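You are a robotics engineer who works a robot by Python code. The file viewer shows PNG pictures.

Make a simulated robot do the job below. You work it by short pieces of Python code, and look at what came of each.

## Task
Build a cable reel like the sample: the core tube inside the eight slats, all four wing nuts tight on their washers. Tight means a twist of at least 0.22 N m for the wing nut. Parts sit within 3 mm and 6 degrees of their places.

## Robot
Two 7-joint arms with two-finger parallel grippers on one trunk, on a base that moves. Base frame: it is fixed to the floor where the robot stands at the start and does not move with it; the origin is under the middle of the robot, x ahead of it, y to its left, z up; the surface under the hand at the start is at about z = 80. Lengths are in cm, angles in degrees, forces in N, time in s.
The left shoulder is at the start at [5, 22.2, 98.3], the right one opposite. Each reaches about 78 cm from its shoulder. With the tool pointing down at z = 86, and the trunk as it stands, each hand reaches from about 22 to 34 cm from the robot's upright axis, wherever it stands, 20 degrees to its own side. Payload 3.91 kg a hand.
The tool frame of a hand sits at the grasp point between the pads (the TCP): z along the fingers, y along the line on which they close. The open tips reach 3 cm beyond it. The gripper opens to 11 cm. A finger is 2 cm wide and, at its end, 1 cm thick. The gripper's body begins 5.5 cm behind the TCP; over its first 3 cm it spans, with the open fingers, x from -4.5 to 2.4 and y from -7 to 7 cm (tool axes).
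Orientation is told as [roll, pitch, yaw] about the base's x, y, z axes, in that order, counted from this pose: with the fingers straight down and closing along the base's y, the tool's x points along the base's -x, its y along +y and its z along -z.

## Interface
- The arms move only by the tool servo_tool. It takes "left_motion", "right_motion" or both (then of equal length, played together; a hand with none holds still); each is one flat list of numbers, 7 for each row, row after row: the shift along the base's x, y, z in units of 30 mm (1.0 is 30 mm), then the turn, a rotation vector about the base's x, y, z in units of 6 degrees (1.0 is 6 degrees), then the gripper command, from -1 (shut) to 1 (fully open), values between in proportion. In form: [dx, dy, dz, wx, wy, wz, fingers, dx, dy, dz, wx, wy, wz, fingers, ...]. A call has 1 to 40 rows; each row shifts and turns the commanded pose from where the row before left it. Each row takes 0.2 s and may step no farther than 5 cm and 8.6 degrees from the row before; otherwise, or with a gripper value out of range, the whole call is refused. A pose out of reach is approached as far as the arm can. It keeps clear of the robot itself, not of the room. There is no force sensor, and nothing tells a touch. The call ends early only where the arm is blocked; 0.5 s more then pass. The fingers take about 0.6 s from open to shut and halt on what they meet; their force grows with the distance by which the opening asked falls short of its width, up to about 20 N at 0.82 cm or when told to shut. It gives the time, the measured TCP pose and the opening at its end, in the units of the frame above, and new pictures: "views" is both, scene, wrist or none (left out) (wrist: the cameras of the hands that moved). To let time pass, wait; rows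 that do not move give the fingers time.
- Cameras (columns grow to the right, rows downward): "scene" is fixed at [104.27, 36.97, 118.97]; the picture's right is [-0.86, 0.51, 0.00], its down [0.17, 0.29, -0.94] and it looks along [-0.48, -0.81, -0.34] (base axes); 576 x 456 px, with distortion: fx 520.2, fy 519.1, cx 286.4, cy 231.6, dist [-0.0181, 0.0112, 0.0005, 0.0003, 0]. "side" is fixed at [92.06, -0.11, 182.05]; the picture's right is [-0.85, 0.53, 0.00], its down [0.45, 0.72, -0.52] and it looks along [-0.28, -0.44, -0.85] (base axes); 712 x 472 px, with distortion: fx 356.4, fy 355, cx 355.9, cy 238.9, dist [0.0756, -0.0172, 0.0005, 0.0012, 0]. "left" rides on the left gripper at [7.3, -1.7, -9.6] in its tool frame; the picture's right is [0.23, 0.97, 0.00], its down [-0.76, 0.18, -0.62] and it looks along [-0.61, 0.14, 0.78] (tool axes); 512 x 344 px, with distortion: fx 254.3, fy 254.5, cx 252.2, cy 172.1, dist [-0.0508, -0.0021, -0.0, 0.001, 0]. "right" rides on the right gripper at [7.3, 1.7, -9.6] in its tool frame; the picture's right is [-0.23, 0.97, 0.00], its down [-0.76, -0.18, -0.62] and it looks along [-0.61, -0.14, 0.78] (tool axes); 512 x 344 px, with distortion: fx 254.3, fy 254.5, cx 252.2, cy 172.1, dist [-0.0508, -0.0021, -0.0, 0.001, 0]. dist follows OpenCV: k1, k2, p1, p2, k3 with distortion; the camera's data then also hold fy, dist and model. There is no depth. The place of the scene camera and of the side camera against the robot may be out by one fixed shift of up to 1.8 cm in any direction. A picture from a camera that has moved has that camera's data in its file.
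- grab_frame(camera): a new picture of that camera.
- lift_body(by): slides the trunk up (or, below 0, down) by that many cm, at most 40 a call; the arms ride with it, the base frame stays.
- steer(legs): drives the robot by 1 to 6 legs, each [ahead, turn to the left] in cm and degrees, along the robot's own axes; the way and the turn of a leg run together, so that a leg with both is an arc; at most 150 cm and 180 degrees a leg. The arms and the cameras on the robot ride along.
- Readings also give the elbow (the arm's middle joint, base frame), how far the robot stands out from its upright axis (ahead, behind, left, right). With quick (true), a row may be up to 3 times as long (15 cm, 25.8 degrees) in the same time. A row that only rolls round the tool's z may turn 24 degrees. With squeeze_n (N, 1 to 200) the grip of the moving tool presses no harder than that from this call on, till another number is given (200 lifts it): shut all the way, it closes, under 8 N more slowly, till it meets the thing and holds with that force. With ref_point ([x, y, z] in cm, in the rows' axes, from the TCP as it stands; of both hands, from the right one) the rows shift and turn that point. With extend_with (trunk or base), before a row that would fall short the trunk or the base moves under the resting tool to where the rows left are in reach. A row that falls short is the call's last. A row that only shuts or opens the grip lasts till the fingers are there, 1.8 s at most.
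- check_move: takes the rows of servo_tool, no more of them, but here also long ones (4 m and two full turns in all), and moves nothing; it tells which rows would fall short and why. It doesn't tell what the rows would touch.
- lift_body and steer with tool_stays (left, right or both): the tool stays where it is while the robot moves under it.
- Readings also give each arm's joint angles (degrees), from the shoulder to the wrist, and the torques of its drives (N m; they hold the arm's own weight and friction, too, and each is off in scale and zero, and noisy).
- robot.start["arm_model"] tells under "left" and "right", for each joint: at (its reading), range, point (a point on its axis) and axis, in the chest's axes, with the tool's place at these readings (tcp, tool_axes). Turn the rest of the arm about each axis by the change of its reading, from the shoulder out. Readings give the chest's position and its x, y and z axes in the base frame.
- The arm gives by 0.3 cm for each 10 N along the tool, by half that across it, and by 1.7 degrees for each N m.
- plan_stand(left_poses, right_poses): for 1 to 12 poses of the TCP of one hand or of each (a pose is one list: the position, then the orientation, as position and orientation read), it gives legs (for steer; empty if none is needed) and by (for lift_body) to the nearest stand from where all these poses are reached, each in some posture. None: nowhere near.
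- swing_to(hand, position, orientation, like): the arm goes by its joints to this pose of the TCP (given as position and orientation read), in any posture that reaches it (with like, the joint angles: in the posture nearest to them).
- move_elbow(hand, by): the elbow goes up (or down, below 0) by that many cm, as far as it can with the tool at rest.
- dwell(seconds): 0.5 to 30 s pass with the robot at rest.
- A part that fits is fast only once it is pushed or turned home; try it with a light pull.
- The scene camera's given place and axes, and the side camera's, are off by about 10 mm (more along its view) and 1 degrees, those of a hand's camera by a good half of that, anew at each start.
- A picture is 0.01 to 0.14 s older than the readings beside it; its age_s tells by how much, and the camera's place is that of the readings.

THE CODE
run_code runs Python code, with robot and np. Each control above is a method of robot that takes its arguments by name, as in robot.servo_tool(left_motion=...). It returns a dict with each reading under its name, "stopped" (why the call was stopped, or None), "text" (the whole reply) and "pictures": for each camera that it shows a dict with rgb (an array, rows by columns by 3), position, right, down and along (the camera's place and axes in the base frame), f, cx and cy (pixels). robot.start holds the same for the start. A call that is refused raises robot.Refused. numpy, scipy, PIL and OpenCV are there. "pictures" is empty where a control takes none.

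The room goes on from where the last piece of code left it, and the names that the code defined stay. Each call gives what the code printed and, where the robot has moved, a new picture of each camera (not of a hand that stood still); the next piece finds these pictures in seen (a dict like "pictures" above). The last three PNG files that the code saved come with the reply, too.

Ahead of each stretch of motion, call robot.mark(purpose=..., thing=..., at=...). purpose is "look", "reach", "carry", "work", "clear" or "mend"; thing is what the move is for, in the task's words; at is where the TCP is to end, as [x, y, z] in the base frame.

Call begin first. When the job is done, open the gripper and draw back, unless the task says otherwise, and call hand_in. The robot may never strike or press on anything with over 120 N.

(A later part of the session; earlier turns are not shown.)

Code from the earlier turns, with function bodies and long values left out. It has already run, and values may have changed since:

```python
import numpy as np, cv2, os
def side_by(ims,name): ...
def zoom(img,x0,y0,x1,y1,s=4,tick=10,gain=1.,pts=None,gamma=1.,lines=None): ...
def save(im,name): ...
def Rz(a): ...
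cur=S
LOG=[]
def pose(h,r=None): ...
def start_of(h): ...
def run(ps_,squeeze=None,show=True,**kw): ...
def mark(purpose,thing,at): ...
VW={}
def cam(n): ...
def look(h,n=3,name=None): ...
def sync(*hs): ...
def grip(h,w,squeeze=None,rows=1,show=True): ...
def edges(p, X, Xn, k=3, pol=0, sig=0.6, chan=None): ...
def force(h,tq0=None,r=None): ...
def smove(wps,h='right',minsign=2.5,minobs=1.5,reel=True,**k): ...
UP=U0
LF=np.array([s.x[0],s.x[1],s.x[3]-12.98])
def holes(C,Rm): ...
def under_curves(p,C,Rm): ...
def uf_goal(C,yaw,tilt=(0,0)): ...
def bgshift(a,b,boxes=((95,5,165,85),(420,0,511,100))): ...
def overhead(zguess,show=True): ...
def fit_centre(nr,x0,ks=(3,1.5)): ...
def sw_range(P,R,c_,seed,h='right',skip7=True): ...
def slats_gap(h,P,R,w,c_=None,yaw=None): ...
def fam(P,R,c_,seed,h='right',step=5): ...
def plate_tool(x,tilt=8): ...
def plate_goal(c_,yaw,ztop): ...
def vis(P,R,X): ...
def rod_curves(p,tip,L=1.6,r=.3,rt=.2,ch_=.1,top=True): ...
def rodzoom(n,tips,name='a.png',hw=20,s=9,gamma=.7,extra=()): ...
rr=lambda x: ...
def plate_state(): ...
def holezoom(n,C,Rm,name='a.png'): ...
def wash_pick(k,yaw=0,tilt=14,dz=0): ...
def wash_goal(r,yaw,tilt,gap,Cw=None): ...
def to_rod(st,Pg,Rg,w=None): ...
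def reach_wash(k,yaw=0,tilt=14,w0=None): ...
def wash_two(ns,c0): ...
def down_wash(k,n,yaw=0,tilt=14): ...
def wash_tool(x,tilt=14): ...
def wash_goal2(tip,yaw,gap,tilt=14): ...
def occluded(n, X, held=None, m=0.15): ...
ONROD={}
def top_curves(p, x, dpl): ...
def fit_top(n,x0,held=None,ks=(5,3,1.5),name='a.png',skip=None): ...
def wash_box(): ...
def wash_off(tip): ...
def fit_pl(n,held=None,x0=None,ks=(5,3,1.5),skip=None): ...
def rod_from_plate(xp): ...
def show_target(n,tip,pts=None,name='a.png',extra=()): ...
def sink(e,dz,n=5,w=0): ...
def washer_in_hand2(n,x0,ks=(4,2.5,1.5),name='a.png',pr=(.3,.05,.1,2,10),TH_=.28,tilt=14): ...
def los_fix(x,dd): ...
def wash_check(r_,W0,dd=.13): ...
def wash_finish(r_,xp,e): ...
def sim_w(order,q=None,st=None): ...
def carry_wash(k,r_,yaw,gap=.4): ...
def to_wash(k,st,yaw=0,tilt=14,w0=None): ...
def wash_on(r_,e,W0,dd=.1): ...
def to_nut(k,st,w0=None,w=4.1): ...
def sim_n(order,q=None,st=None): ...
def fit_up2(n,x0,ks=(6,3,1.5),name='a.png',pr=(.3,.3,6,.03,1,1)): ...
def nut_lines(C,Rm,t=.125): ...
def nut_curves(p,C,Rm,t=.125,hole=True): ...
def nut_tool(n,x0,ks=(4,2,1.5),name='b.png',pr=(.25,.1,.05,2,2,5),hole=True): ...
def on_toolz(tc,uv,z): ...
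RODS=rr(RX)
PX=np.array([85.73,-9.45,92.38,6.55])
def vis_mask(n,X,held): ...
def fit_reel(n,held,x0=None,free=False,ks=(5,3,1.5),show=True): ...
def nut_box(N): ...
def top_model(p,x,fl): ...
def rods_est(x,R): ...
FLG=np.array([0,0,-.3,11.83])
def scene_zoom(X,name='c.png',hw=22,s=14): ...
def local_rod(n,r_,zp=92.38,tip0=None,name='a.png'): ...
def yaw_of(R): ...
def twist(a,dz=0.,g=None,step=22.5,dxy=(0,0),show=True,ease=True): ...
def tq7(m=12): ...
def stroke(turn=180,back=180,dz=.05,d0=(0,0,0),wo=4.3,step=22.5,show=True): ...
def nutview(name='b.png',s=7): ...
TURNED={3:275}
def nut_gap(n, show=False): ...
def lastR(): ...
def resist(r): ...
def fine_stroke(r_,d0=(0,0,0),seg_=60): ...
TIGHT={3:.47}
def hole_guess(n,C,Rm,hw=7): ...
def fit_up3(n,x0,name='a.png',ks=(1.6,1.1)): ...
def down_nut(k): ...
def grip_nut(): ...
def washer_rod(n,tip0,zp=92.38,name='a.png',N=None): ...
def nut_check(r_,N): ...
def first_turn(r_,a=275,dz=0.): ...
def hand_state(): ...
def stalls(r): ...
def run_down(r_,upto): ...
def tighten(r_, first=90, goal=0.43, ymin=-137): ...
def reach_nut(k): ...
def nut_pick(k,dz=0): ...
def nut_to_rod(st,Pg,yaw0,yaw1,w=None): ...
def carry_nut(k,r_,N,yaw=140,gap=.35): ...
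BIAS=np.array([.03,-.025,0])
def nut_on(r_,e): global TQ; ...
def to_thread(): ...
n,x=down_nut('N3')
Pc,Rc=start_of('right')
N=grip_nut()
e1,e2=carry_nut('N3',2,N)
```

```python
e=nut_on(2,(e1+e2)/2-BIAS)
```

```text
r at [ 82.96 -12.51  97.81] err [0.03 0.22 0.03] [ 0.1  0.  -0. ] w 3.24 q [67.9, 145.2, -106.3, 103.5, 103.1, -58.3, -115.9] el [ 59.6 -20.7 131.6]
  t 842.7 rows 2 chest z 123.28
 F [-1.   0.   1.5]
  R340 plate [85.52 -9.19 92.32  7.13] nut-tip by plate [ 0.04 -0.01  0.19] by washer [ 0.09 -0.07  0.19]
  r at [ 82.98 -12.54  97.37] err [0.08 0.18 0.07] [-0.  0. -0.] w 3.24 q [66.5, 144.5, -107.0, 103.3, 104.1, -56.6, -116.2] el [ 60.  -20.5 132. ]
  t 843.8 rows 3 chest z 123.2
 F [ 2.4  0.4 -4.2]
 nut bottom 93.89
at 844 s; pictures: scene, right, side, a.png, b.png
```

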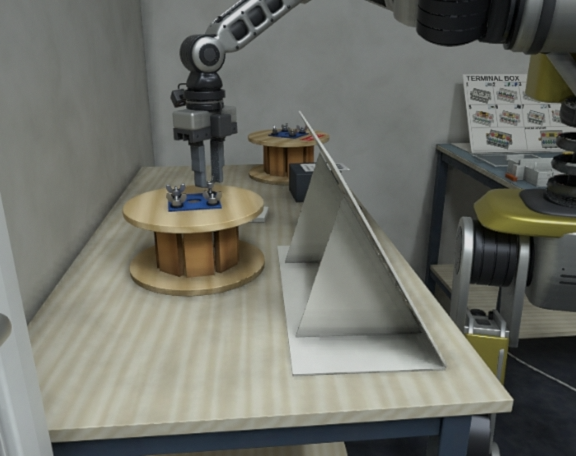

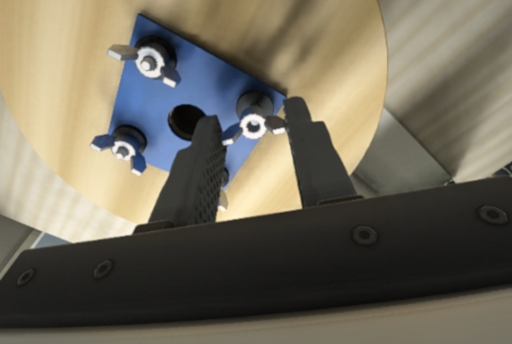

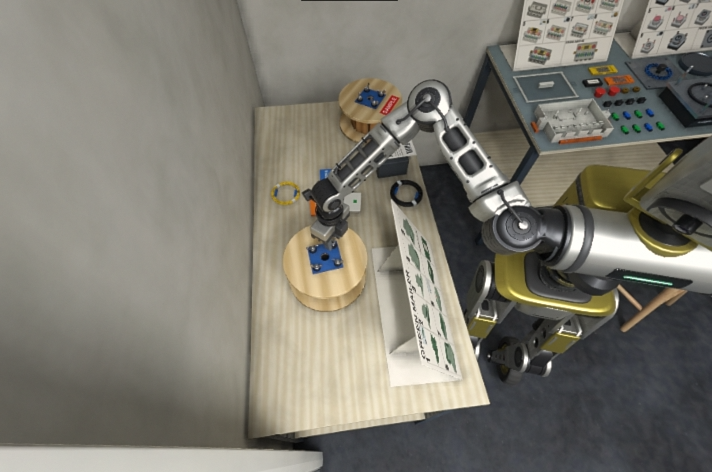

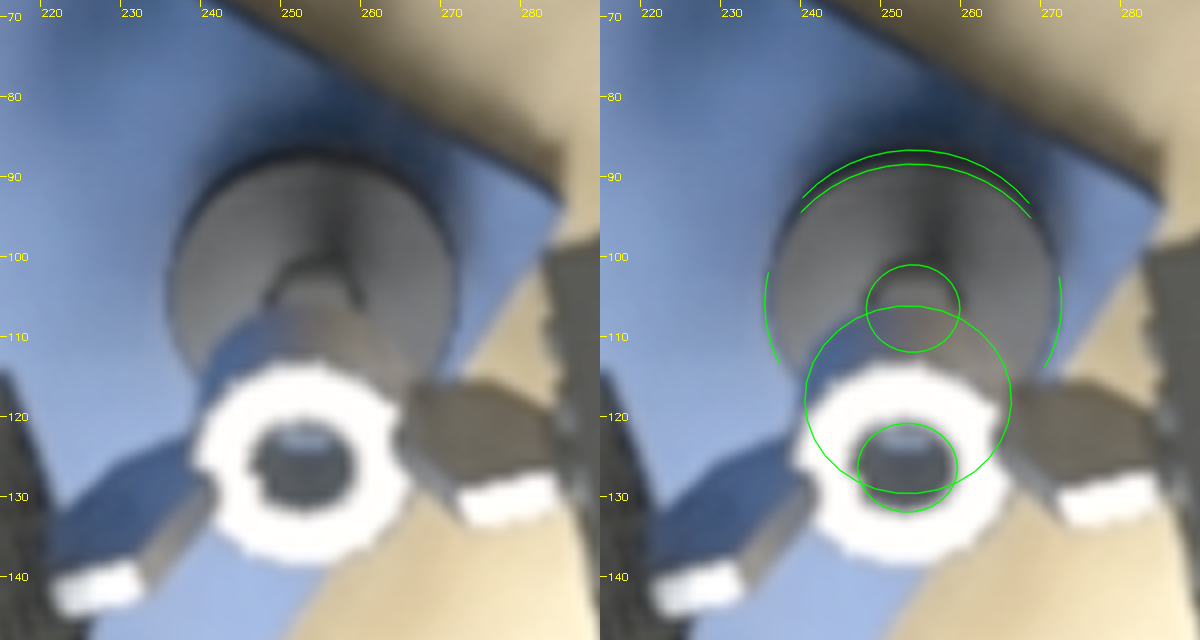

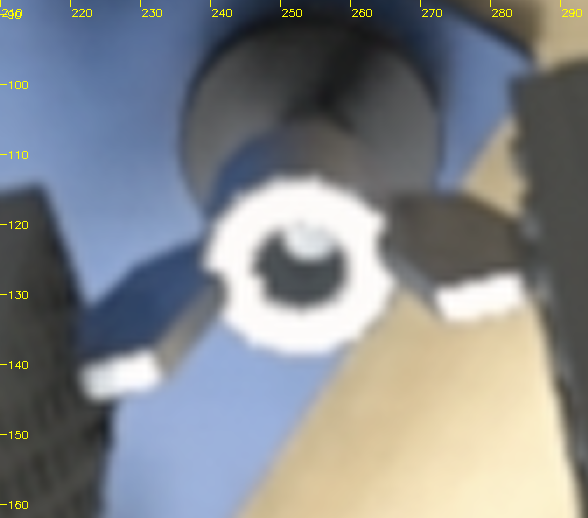

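```python
TQ=np.array(cur['right_joint torques']);ez0=pose('right')[0][2]-start_of('right')[0][2]
P,R=pose('right');dz=(P+R@N[:3])[2]-93.15+.2;Pc,Rc=start_of('right');run({'right':[(Pc+Rc[:,1]*.04*min(1,k/2)-[0,0,dz*k/4],Rc,0) for k in range(1,5)]})
F=force('right',TQ)[0];P,R=pose('right');zb=(P+R@N[:3])[2];ez=P[2]-start_of('right')[0][2]-ez0;print(F,zb.round(2),ez.round(2));save(nutview(None),'a.png')
assert (F[2]>3 or ez>.1) and 92.95<zb<93.32
rose,up=first_turn(2,dz=.03)
```

```text
r at [ 82.97 -12.62  96.63] err [0.09 0.13 0.27] [-0.1  0.  -0.1] w 3.24 q [67.1, 143.9, -108.3, 102.9, 103.5, -55.7, -116.0] el [ 60.1 -20.7 131.5]
  t 844.7 rows 4 chest z 123.1
[-3.7  0.  13.2] 93.15 0.2
 guard 15 rows; arm-sign 11.1 err 0.02 {'sign': 5.7, 'wall': 16.8} zmin 93.4 q [21, 132, -108, 103, 163, -27, 120] sw 82 q6min 27.0
 yaw -134.7 P [ 82.94 -12.6   96.54] err [0.06 0.15 0.21] rot err [ 0.2 -0.1 -0.3] w 3.24 tq [-3.81, 10.2, 0.98, -1.73, -0.01, 0.5, 0.1] q [32, 134, -109, 103, 144, -31, 136] t 847.7
  r at [ 82.89 -12.52  96.66] err [ 0.    0.23 -0.1 ] [-0.   0.1  0.4] w 3.24 q [31.8, 134.6, -108.6, 103.1, 143.4, -31.1, 135.7] el [ 66.8 -11.8 139.5]
  t 848.4 rows 2 chest z 123.32
 F [ 1.4 -2.7 -9.3]
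 asked 0.43 rose 0.12
at 848 s; pictures: scene, right, side, a.png, b.png
```

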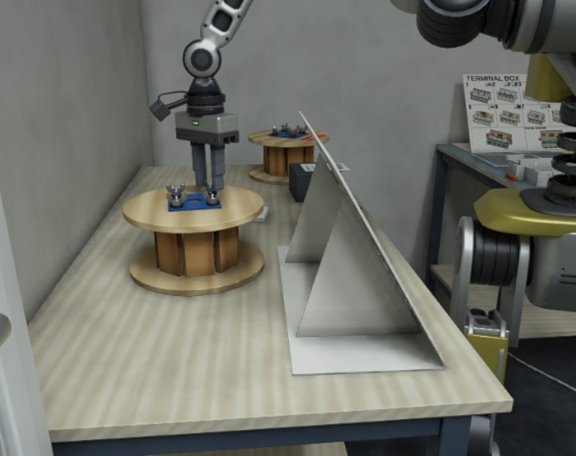

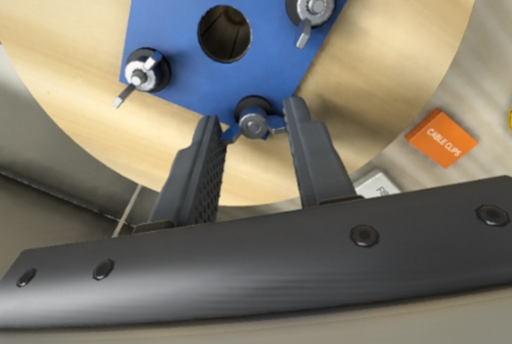

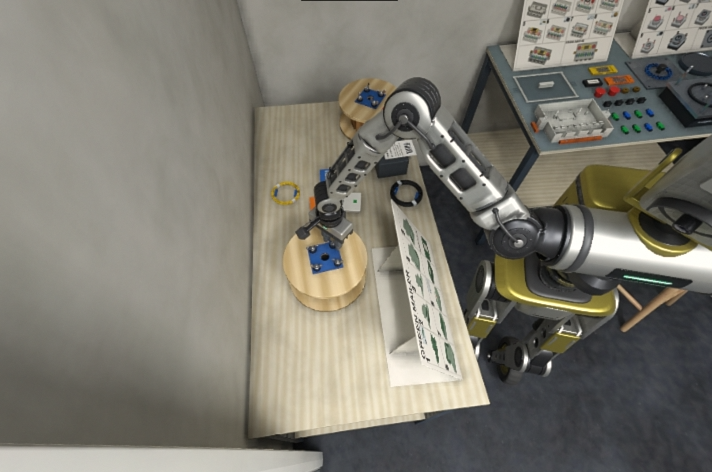

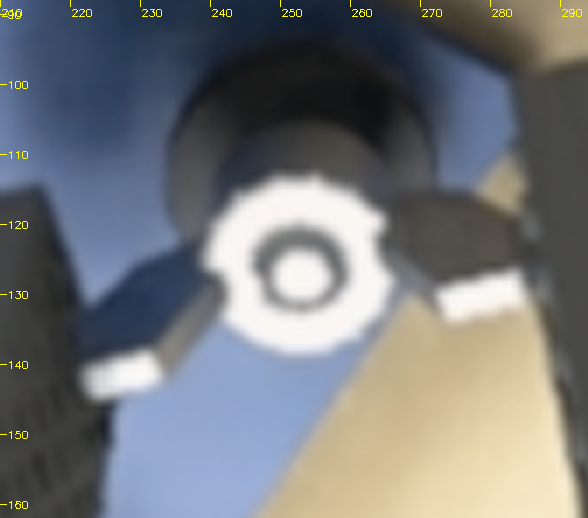

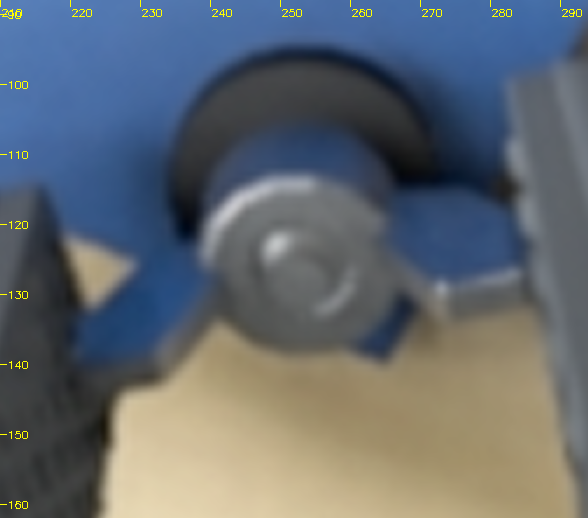

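```python
r=stroke(turn=248,back=248,dz=.06,d0=(0.02,0,-.36));TURNED[2]+=248;h_,im=hand_state();save(im,'a.png')
assert 1.25<r['right_width']<1.42 and not stalls(r)
early=run_down(2,1260)
```

```text
yaw -135.0 P [ 82.95 -12.59  96.44] err [0.04 0.15 0.1 ] rot err [-0.1  0.2  0. ] w 1.31 tq7 0.09 q [31, 134, -109, 103, 146, -30, 134] t 855.0
   fingertips over washer 0.98 reel [85.51 -9.3  92.23  7.02]
 yaw -135.4 P [ 82.93 -12.62  96.36] err [0.02 0.13 0.07] rot err [-0.2  0.2  0.4] w 1.31 tq7 0.08 q [32, 134, -109, 103, 144, -30, 136] t 860.2
   fingertips over washer 0.87 reel [85.54 -9.3  92.26  7.31]
 yaw -135.5 P [ 82.9  -12.59  96.22] err [-0.01  0.16 -0.02] rot err [0.2 0.1 0.5] w 1.31 tq7 0.08 q [33, 134, -109, 103, 142, -31, 137] t 865.3
   fingertips over washer 0.76 reel [85.48 -9.28 92.23  7.15]
 yaw -135.2 P [ 82.91 -12.63  96.18] err [ 0.01  0.12 -0.01] rot err [-0.  -0.1  0.2] w 1.31 tq7 0.09 q [33, 134, -109, 103, 141, -31, 138] t 870.2
   fingertips over washer 0.71 reel [85.5  -9.33 92.24  6.92]
 yaw -135.2 P [ 82.9  -12.57  96.03] err [ 0.    0.18 -0.11] rot err [ 0.1 -0.   0.2] w 1.31 tq7 -0.01 q [35, 134, -110, 103, 139, -32, 139] t 875.5
   fingertips over washer 0.57 reel [85.45 -9.29 92.23  7.14]
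at 876 s; pictures: scene, right, side, a.png, b.png
```

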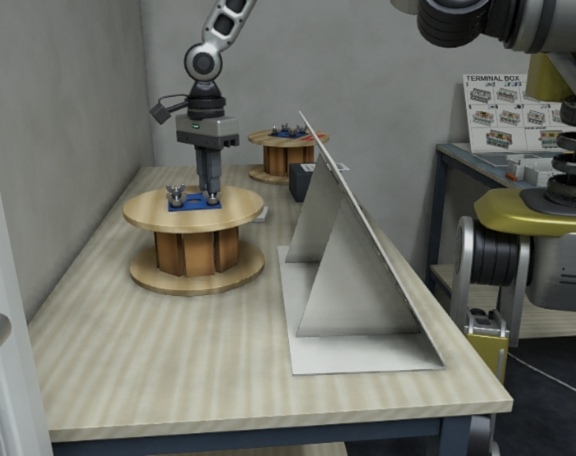

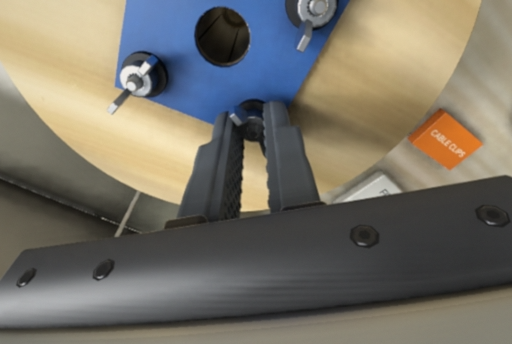

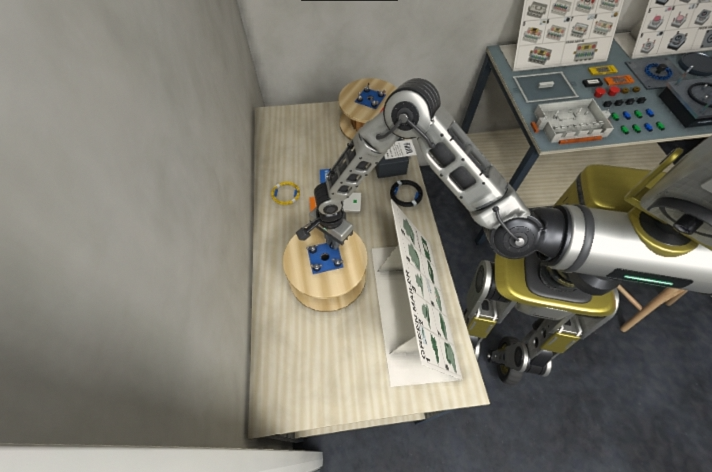

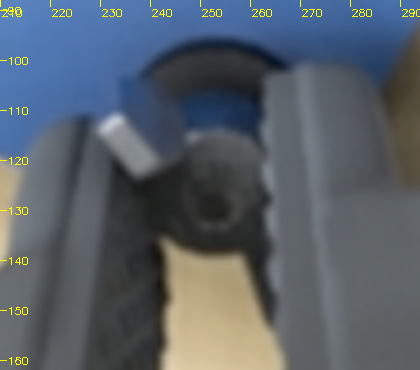

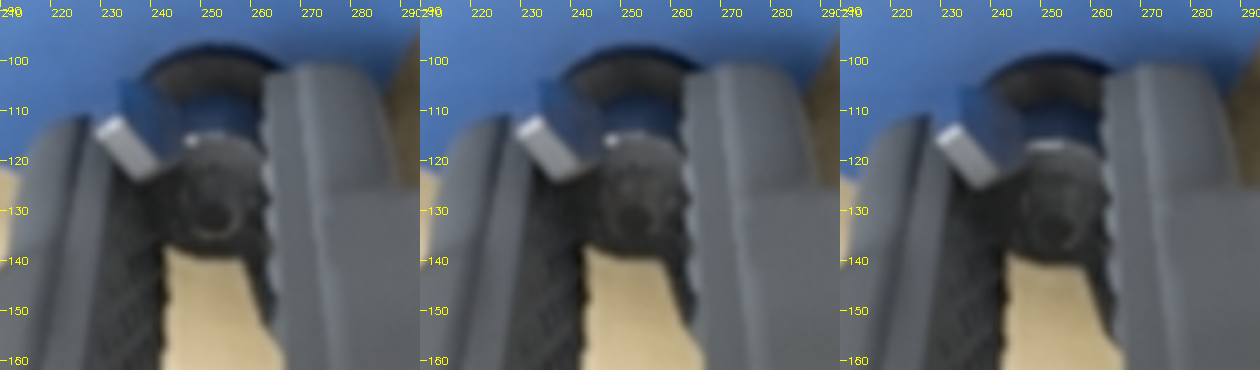

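```python
r=stroke(dz=.04);TURNED[2]+=180
t=r['right_joint torques'][6]
if t<.4:
    a=50 if t<.22 else 25
    r=stroke(turn=a,dz=.01);TURNED[2]+=a
    for i in range(6):
        t=r['right_joint torques'][6]
        if t>=.43 or r['right_width']>1.7 or yaw_of(start_of('right')[1])<-115: break
        a=float(np.clip((.47-t)/.007,8,22));r=twist(a,.1*a/360);TURNED[2]+=a
h_,im=hand_state();save(im,'c.png');print(TURNED,r['right_joint torques'][6])
```

```text
yaw -135.3 P [ 82.88 -12.61  95.97] err [-0.03  0.13 -0.13] rot err [ 0.1 -0.1  0.3] w 1.31 tq7 0.1 q [36, 135, -110, 103, 138, -32, 140] t 880.5
 yaw -5.0 P [ 82.89 -12.62  96.03] err [-0.01  0.13 -0.06] rot err [0.1 0.2 0. ] w 1.31 tq7 0.11 q [56, 140, -110, 103, 113, -46, 25] t 884.7
 yaw -26.8 P [ 82.95 -12.59  96.  ] err [ 0.05  0.16 -0.08] rot err [ 0.   0.2 -0.2] w 1.34 tq [-6.13, 6.69, 2.78, -1.29, 0.25, 0.25, 0.25] q [53, 139, -110, 102, 117, -43, 45] t 885.4
 yaw -48.6 P [ 82.97 -12.57  96.03] err [ 0.06  0.18 -0.05] rot err [ 0.2  0.2 -0.4] w 1.35 tq [-5.49, 7.27, 3.02, -0.52, 0.54, 0.61, 0.35] q [49, 138, -110, 102, 121, -40, 64] t 886.1
 yaw -65.6 P [ 82.94 -12.66  96.  ] err [ 0.04  0.09 -0.07] rot err [ 0.2  0.1 -0.5] w 1.39 tq [-5.38, 8.94, 2.05, -1.26, 0.44, 0.48, 0.43] q [45, 137, -110, 102, 125, -38, 79] t 886.7
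   fingertips over washer 0.48 reel [85.59 -9.43 92.29  6.58]
{3: 1474.5, 1: np.float64(1517.4615384615383), 0: np.float64(1509.0), 2: 1534.142857142857} 0.43
at 887 s; pictures: scene, right, side, c.png
```

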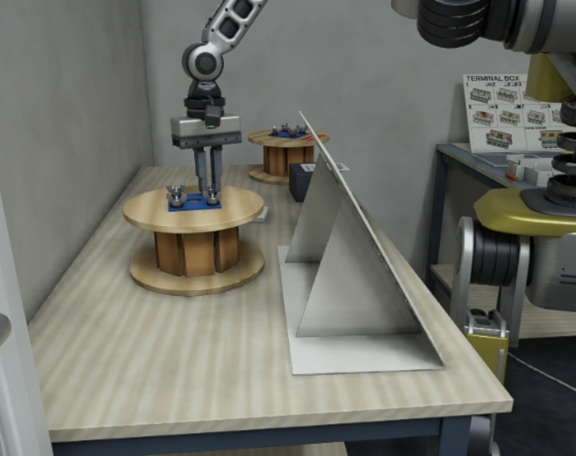

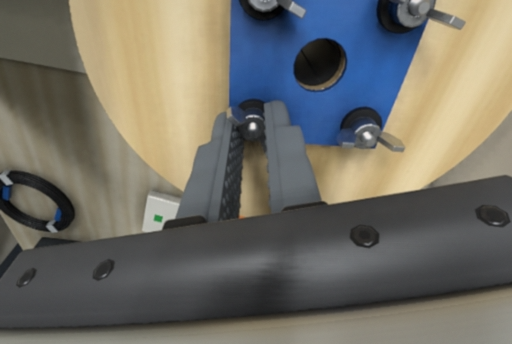

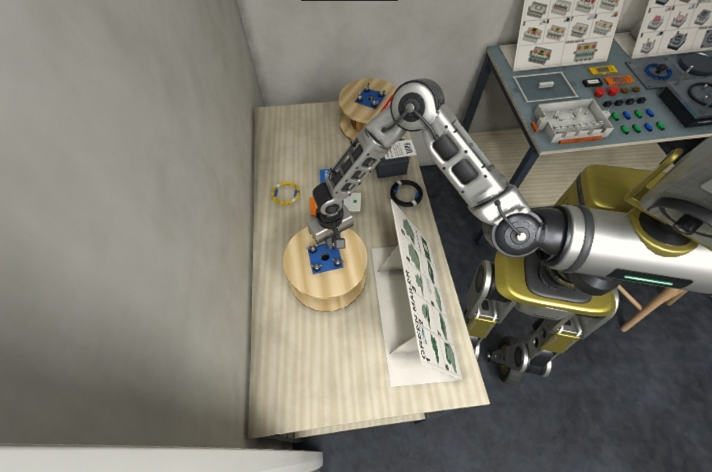

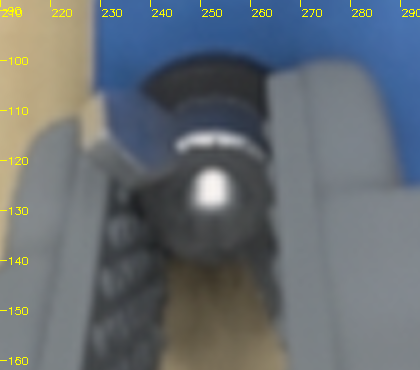

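```python
TIGHT[2]=.43;ONROD[2]='nut';ENDY={3:-22.6,1:-45.9,0:-36.1,2:-65.6}
def wing_angle(n):
    pass
def go_nut(r0_,r_,lead=10):
    Pc,Rc=start_of('right');mark('clear','wing nut',Pc+[0,0,2.4]);grip('right',2.6);Pg=Pc+(RODS[r_]-RODS[r0_]);Rg=Rz(ENDY[r_]+lead-yaw_of(Rc))@Rc
    mark('reach','wing nut',Pg)
    wp=[(Pc+[0,0,2.7],Rc,2.6,.45),(Pc*.5+Pg*.5+[0,0,3.2],Rz((ENDY[r_]+lead-yaw_of(Rc))/2)@Rc,2.6),(Pg+[0,0,2.7],Rg,2.6),(Pg,Rg,2.6,.35)]
    smove(wp,reel=False,minobs=2,w=8,blend=1.5);return nutview(None,6)
im0=go_nut(2,3);save(im0,'a.png')
```

```text
grip right 2.6 t 887.2 err [ 0.17  0.19 -0.16]
 guard 13 rows; arm-sign 11.2 err 0.02 {'sign': 9.6, 'wall': 16.0} zmin 93.1 q [58, 132, -108, 89, 118, -51, 29] sw 45 q6min 38.0
  r at [ 88.94 -11.93  95.93] err [ 0.14  0.11 -0.14] [-0.   0.3  0.2] w 2.6 q [58.3, 131.0, -107.6, 88.2, 117.9, -51.7, 28.4] el [ 66.3 -16.8 132.1]
  t 890.1 rows 13 chest z 123.18
at 890 s; pictures: scene, right, side, a.png
```

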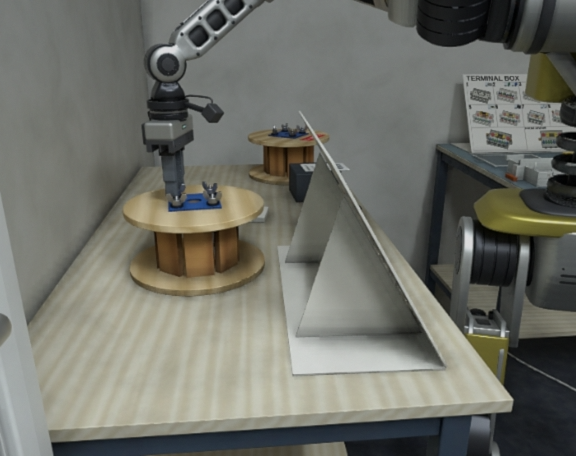

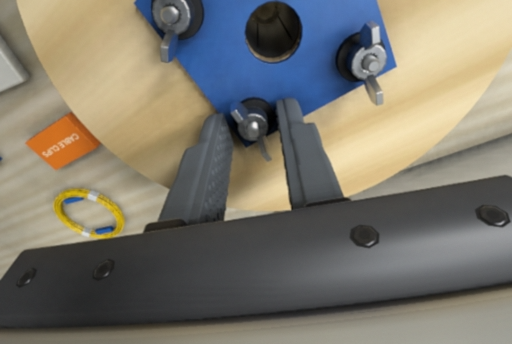

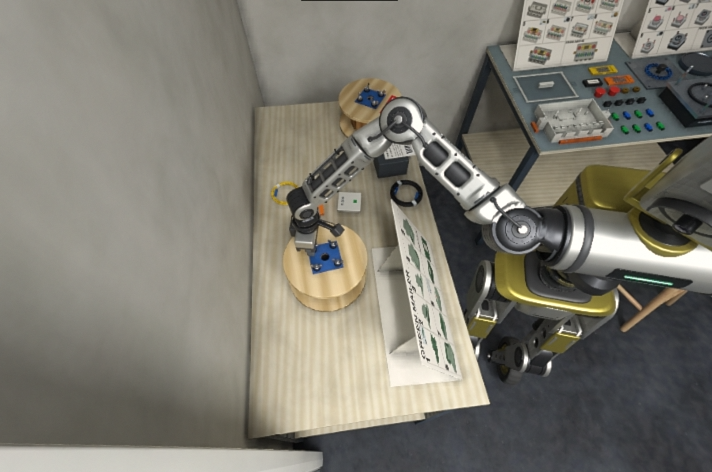

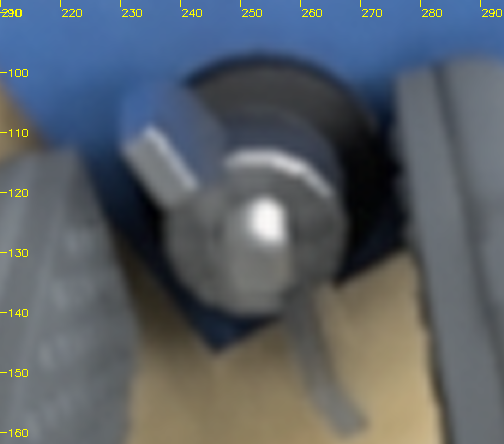

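```python
def recheck(r_,a=12):
    mark('work','wing nut',pose('right')[0]);grip('right',0);r=twist(a);ims=[nutview(None,5)];tot=a-10
    for i in range(5):
        t=r['right_joint torques'][6]
        if t>=.39 or r['right_width']>1.7: break
        b=float(np.clip((.45-t)/.008,6,20));r=twist(b,.1*b/360);tot+=b
    ims.append(nutview(None,5));side_by(ims,'b.png');ENDY[r_]=yaw_of(pose('right')[1]);TIGHT[r_]=r['right_joint torques'][6];print('further',round(tot),'deg, torque',TIGHT[r_]);return tot
tot=recheck(3)
```

```text
grip right 1.34 t 890.7 err [ 0.16  0.16 -0.14]
 yaw -24.1 P [ 88.93 -11.97  95.92] err [ 0.13  0.08 -0.15] rot err [ 0.2  0.3 -0.5] w 1.36 tq [-5.35, 7.82, 3.23, -1.02, 0.4, 0.28, 0.34] q [56, 131, -108, 88, 120, -50, 39] t 891.3
 yaw -37.7 P [ 88.93 -11.97  95.94] err [ 0.13  0.07 -0.13] rot err [ 0.4  0.1 -0.7] w 1.41 tq [-5.3, 8.56, 3.06, -1.57, 0.4, 0.17, 0.47] q [54, 130, -107, 88, 122, -49, 52] t 891.8
further 16 deg, torque 0.47
at 892 s; pictures: scene, right, side, b.png
```

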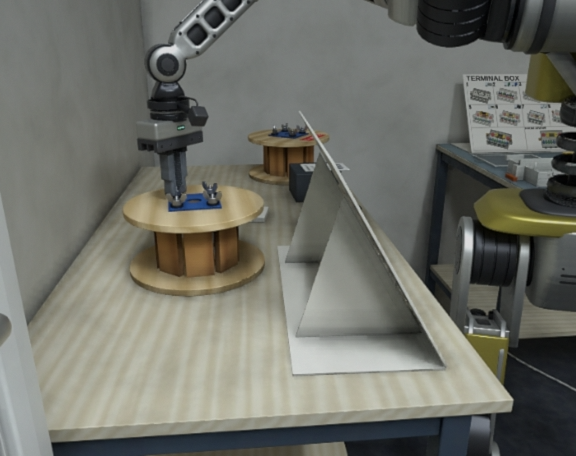

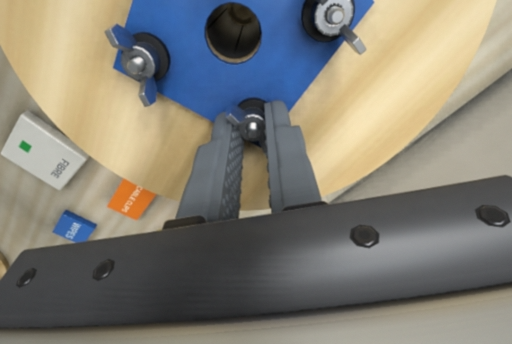

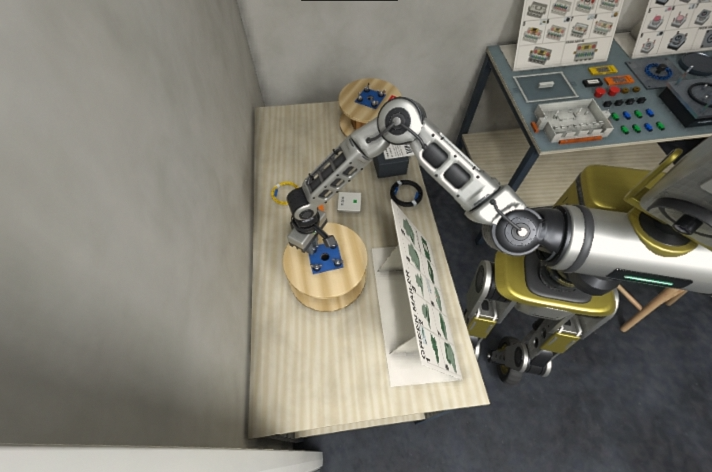

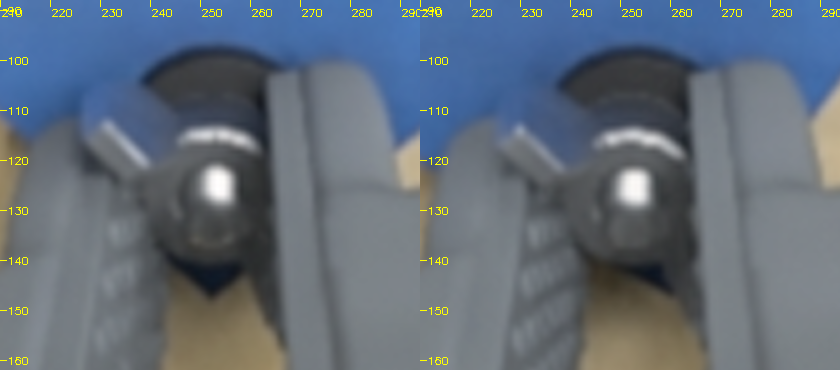

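```python
im0=go_nut(3,1);save(im0,'a.png')
P,R=pose('right');assert np.linalg.norm(P[:2]-[82.25,-6.7])<.35
tot=recheck(1,a=14)
```

```text
grip right 2.58 t 892.4 err [ 0.1   0.16 -0.15]
 guard 8 rows; arm-sign 10.2 err 0.02 {'sign': 6.8, 'wall': 15.0} zmin 93.1 q [45, 136, -103, 110, 114, -39, 67] sw 54 q6min 39.0
  r at [82.17 -6.78 96.05] err [-0.03  0.07 -0.02] [0.2 0.1 0.2] w 2.58 q [44.9, 135.7, -103.4, 110.3, 114.1, -38.7, 66.5] el [ 65.2 -14.5 137. ]
  t 894.5 rows 8 chest z 123.18
  grip right 1.32 t 895.0 err [-0.03  0.07 -0.04]
 yaw -49.7 P [82.2  -6.73 96.02] err [ 0.    0.12 -0.05] rot err [-0.1  0.2 -0.2] w 1.32 tq [-4.71, 9.47, 2.06, -0.61, 0.25, 0.24, 0.26] q [42, 135, -103, 110, 117, -37, 79] t 895.7
 yaw -69.6 P [82.27 -6.77 96.02] err [ 0.07  0.08 -0.05] rot err [-0.1  0.2 -0.3] w 1.37 tq [-4.47, 9.28, 1.56, -1.19, 0.34, 0.42, 0.39] q [38, 134, -102, 110, 121, -34, 96] t 896.3
further 24 deg, torque 0.39
at 896 s; pictures: scene, right, side, a.png, b.png
```

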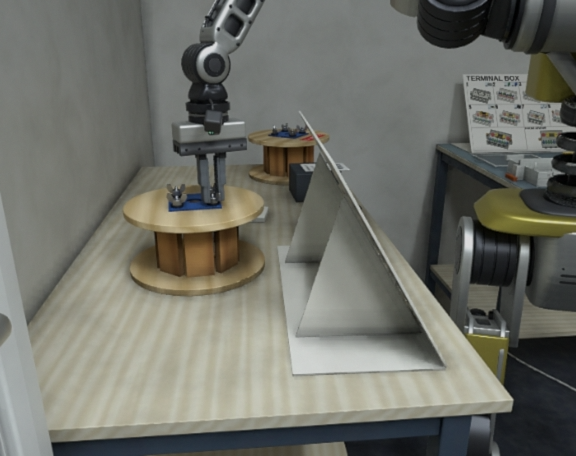

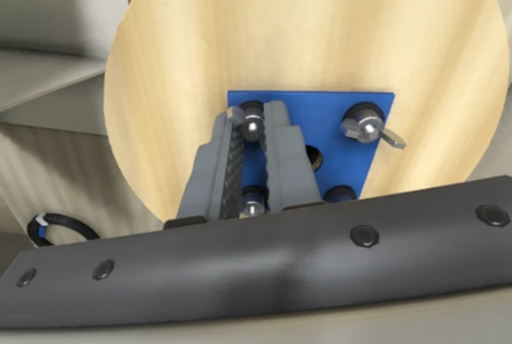

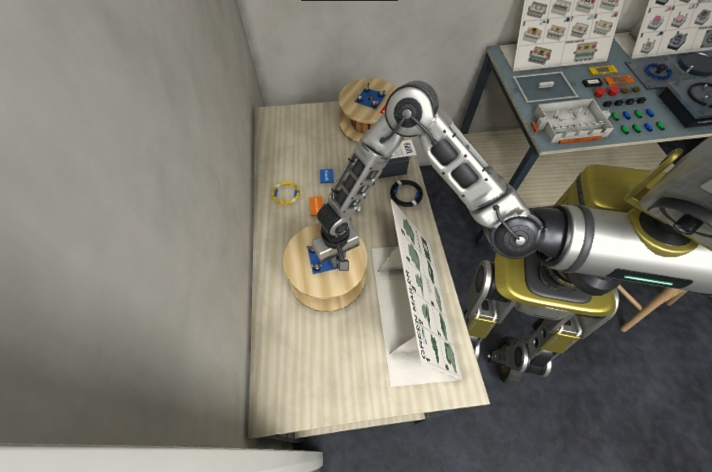

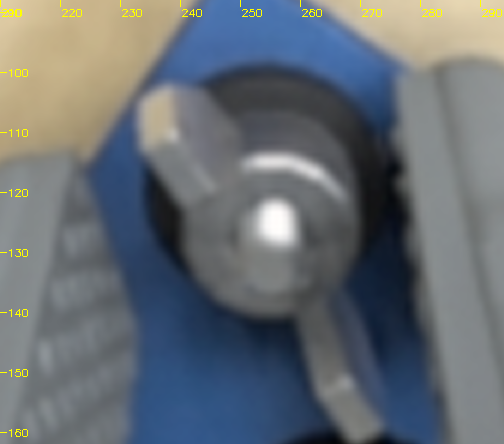

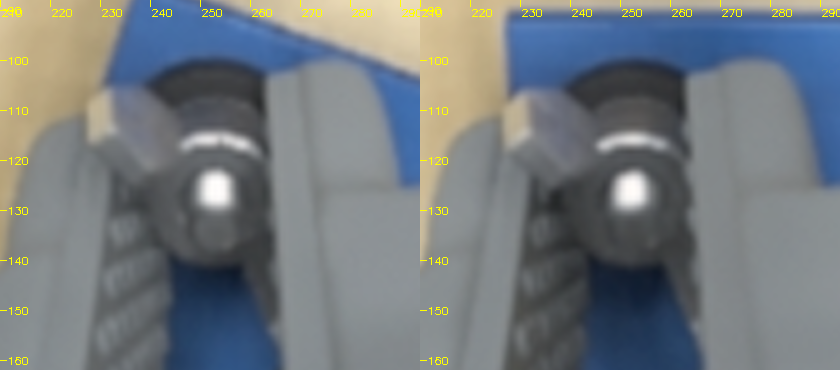

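```python
r=twist(13,.004);ENDY[1]=yaw_of(pose('right')[1]);TIGHT[1]=r['right_joint torques'][6]
if TIGHT[1]<.42:
    r=twist(8);ENDY[1]=yaw_of(pose('right')[1]);TIGHT[1]=r['right_joint torques'][6]
im0=go_nut(1,0);save(im0,'a.png')
P,R=pose('right');assert np.linalg.norm(P[:2]-[88.12,-6.0])<.35
def recheck(r_,a=13,goal=.43):
    mark('work','wing nut',pose('right')[0]);grip('right',0);r=twist(a);ims=[nutview(None,5)];tot=a-10
    for i in range(5):
        t=r['right_joint torques'][6]
        if t>=goal or r['right_width']>1.7: break
        b=float(np.clip((goal+.05-t)/.007,6,22));r=twist(b,.1*b/360);tot+=b
    ims.append(nutview(None,5));side_by(ims,'b.png');ENDY[r_]=yaw_of(pose('right')[1]);TIGHT[r_]=r['right_joint torques'][6];print('further',round(tot),'deg, torque',TIGHT[r_]);return tot
tot=recheck(0)
```

```text
yaw -82.2 P [82.14 -6.78 96.  ] err [-0.06  0.07 -0.06] rot err [ 0.   0.1 -0.7] w 1.37 tq [-4.11, 9.35, 1.38, -0.38, 0.51, 0.24, 0.46] q [35, 134, -102, 110, 124, -32, 107] t 896.8
  grip right 2.56 t 897.4 err [-0.05  0.13 -0.15]
 guard 13 rows; arm-sign 10.3 err 0.02 {'sign': 8.9, 'wall': 16.6} zmin 93.1 q [50, 129, -101, 96, 117, -47, 53] sw 48 q6min 33.0
  r at [88.14 -6.1  96.02] err [ 0.05  0.04 -0.04] [0.1 0.3 0.1] w 2.56 q [49.6, 128.3, -100.5, 96.1, 117.1, -47.5, 52.7] el [ 67.9 -14.6 134. ]
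  t 900.3 rows 13 chest z 123.18
  grip right 1.31 t 900.9 err [ 0.05  0.04 -0.03]
 yaw -38.4 P [88.12 -6.01 96.  ] err [ 0.03  0.13 -0.06] rot err [ 0.   0.3 -0.7] w 1.38 tq [-4.03, 9.45, 2.65, -1.71, 0.19, 0.5, 0.47] q [47, 128, -100, 96, 119, -46, 64] t 901.6
further 3 deg, torque 0.47
at 902 s; pictures: scene, right, side, a.png, b.png
```

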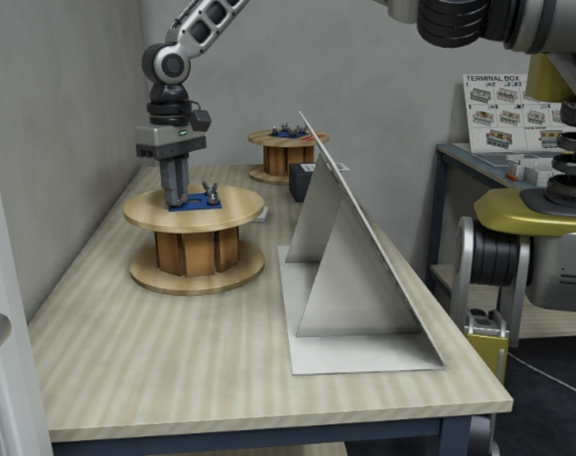

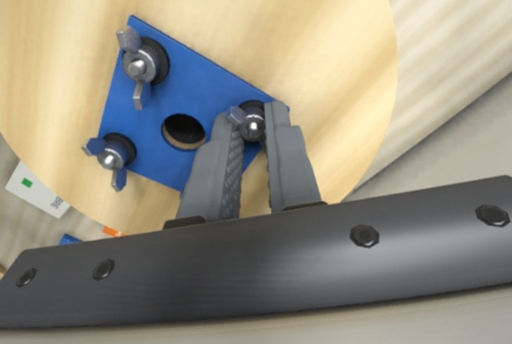

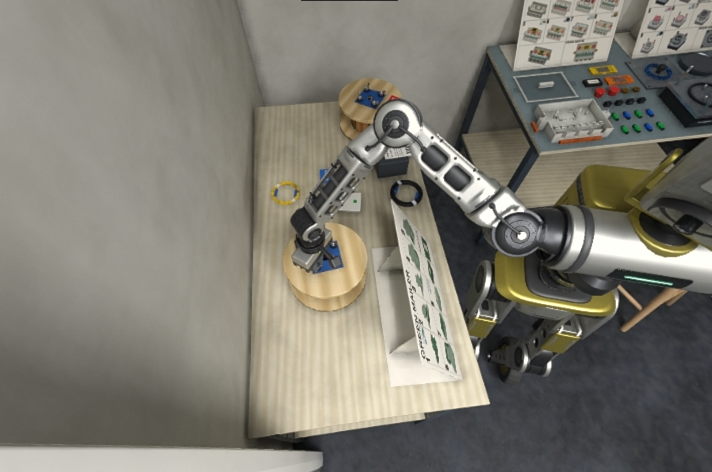

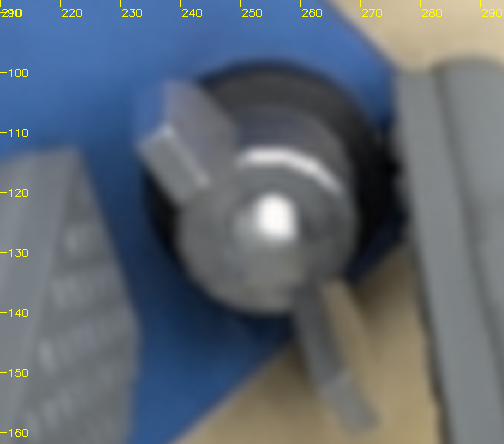

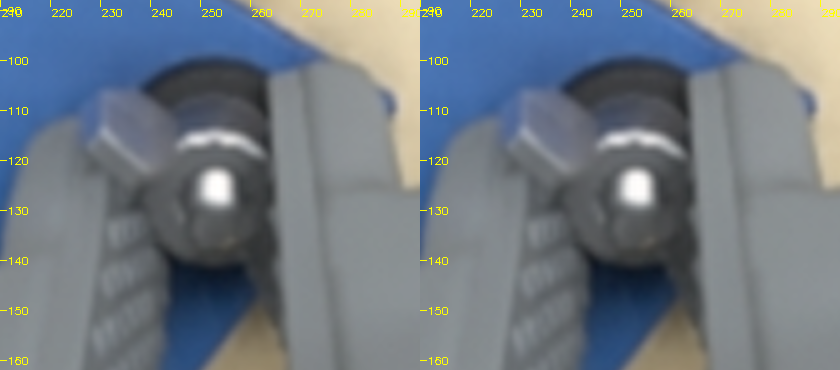

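```python
im0=go_nut(0,2);save(im0,'a.png')
P,R=pose('right');assert np.linalg.norm(P[:2]-[82.95,-12.62])<.35
tot=recheck(2)
```

```text
grip right 2.59 t 902.1 err [ 0.08  0.1  -0.14]
 guard 8 rows; arm-sign 11.1 err 0.0 {'sign': 9.8, 'wall': 15.7} zmin 93.1 q [49, 138, -111, 103, 121, -40, 71] sw 56 q6min 40.0
  r at [ 82.86 -12.71  95.8 ] err [-0.04  0.04 -0.26] [0.1 0.1 0.2] w 2.59 q [49.0, 137.8, -111.0, 102.5, 121.0, -39.6, 71.2] el [ 64.2 -16.3 136.2]
  t 904.1 rows 8 chest z 123.18
  grip right 1.33 t 904.7 err [-0.01  0.04 -0.25]
 yaw -68.0 P [ 82.85 -12.66  95.8 ] err [-0.05  0.09 -0.26] rot err [ 0.1  0.1 -0.6] w 1.37 tq [-6.28, 10.15, 3.05, -2.06, 0.38, 0.04, 0.27] q [46, 137, -111, 103, 124, -38, 82] t 905.8
 yaw -90.3 P [ 82.86 -12.53  95.8 ] err [-0.05  0.22 -0.25] rot err [-0.   0.2 -0.3] w 1.37 tq [-6.27, 12.08, 2.45, -1.88, 0.2, 0.27, 0.32] q [42, 136, -110, 103, 130, -35, 101] t 906.5
 yaw -112.2 P [ 82.86 -12.57  95.81] err [-0.05  0.18 -0.24] rot err [ 0.2  0.2 -0.4] w 1.37 tq [-5.78, 11.62, 2.12, -2.18, 0.42, 0.06, 0.31] q [37, 135, -110, 103, 137, -32, 118] t 907.1
 yaw -134.3 P [ 82.92 -12.63  95.83] err [ 0.02  0.12 -0.21] rot err [ 0.1  0.  -0.3] w 1.37 tq [-4.69, 13.2, 0.75, -2.08, 0.27, 0.13, 0.3] q [32, 133, -110, 102, 144, -30, 134] t 907.7
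 yaw -156.1 P [ 82.99 -12.63  95.8 ] err [ 0.08  0.12 -0.24] rot err [ 0.1  0.  -0.5] w 1.37 tq [-5.09, 12.63, 0.32, -1.86, 0.21, 0.09, 0.32] q [27, 132, -109, 102, 153, -28, 150] t 908.3
 yaw -178.3 P [ 82.96 -12.58  95.83] err [ 0.06  0.17 -0.2 ] rot err [ 0.2  0.2 -0.3] w 1.37 tq [-4.78, 13.45, 0.32, -1.97, 0.16, 0.04, 0.23] q [22, 131, -108, 103, 161, -26, 165] t 908.9
further 113 deg, torque 0.23
at 909 s; pictures: scene, right, side, a.png, b.png
```

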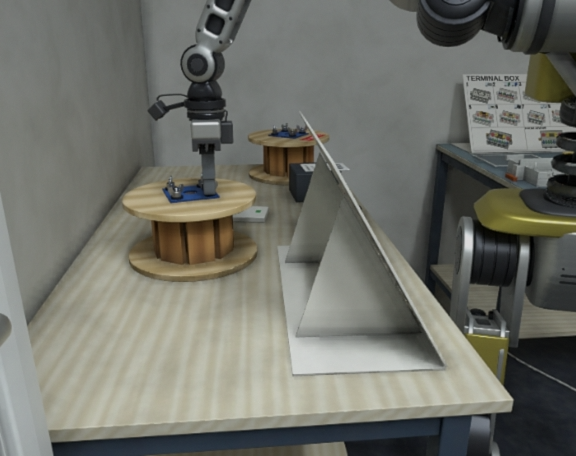

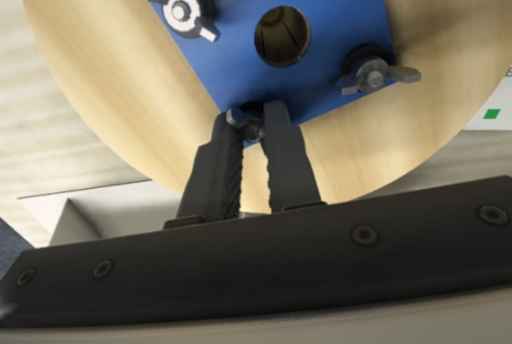

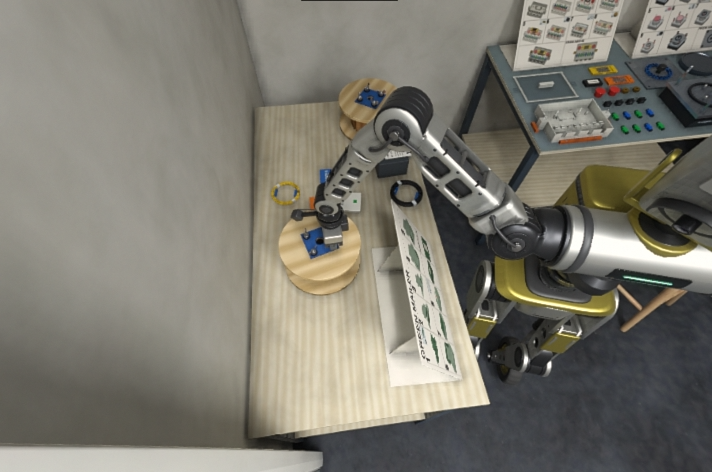

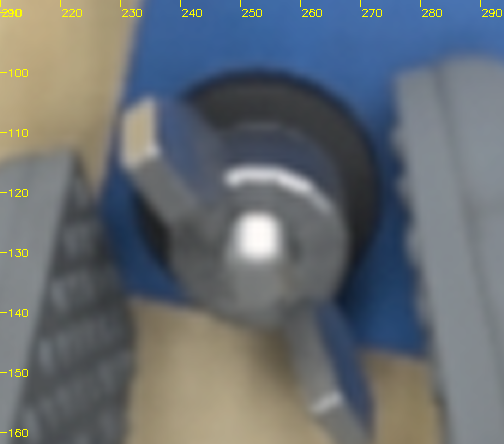

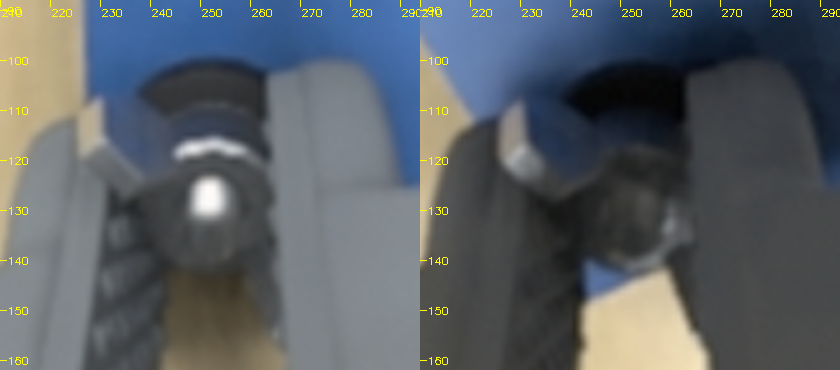

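```python
RODS0=RODS.copy();PX0=PX.copy()
def reel_about(k,a):
    c_=RODS0[k];global RODS,PX
    RODS=c_+(RODS0-c_)@Rz(a).T;PX=np.r_[(c_+(PX0[:3]-c_)@Rz(a).T)[:2],PX0[2],PX0[3]+a];LF[:2]=PX[:2]
def reel_turn(n,guess,k=2):
    best=None;p=cam(n);held=[(np.array([-1.8,-1.8,1.]),np.array([1.8,1.8,3.6]))]
    for a in guess+np.arange(-24,24.1,2):
        reel_about(k,a);sc=0
        for c_ in top_model(p,PX,FLG):
            m=vis_mask(n,c_[1],held)
            if m.sum(): sc+=np.sqrt(edges(p,c_[1][m],c_[2][m],3)[3]).sum()
        if best is None or sc>best[0]: best=(sc,a)
    reel_about(k,best[1]);x,pts=fit_reel(n,held,free=True,show=False);reel_about(k,x[3]-PX0[3]);save(zoom(VW[n]['rgb'],0,0,512,240,2,50,gamma=.8,pts=pts),'a.png')
    print(n,'reel',x[:4].round(2),'turned',round(x[3]-PX0[3],1),'fingertips over washer',(VW[n]['P'][2]-2.95-x[2]-.28).round(2));return x
x=reel_turn(lastR(),-108)
L=[l for l in LOG if 'right_joint torques' in l];a=[l for l in L if abs(l['clock']-886.7)<.06][0];b=[l for l in L if abs(l['clock']-905.8)<.06][0]
print('load then vs first tightening',force('right',np.array(a['right_joint torques']),b)[0])
for t0,t1 in((904.1,904.7),(904.7,905.8),(900.3,900.9),(900.9,901.6),(894.5,895.0),(895.0,895.7)):
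    a=[l for l in L if abs(l['clock']-t0)<.06][0];b=[l for l in L if abs(l['clock']-t1)<.06][0];print(t0,t1,force('right',np.array(a['right_joint torques']),b)[0],a['chest position'][2],b['chest position'][2])
k=look('side');save(np.hstack([zoom(VW[j]['rgb'],250,160,420,330,3.4,20) for j in('sd237',k)]),'b.png')
print([k for k in VW if k.startswith('sd')][:4]);save(zoom(VW['sd']['rgb'],240,100,500,440,2.6,20),'c.png')
```

```text
R361 reel [ 86.57 -14.94  92.15 -77.31] turned -83.9 fingertips over washer 0.45
load then vs first tightening [ 0.2  0.2 -5.6]
904.1 904.7 [ 0.8 -0.1 -1.5] 123.18 123.18
904.7 905.8 [-0.6  0.8 -5.2] 123.18 123.13
900.3 900.9 [ 1.5  1.6 -1.6] 123.18 123.18
900.9 901.6 [-3.   0.5  2.9] 123.18 123.19
894.5 895.0 [ 0.5  1.4 -1.4] 123.18 123.18
895.0 895.7 [-0.3  0.1  0.2] 123.18 123.18
['sd', 'sd13', 'sd20', 'sd38']
at 909 s; pictures: a.png, b.png, c.png
```

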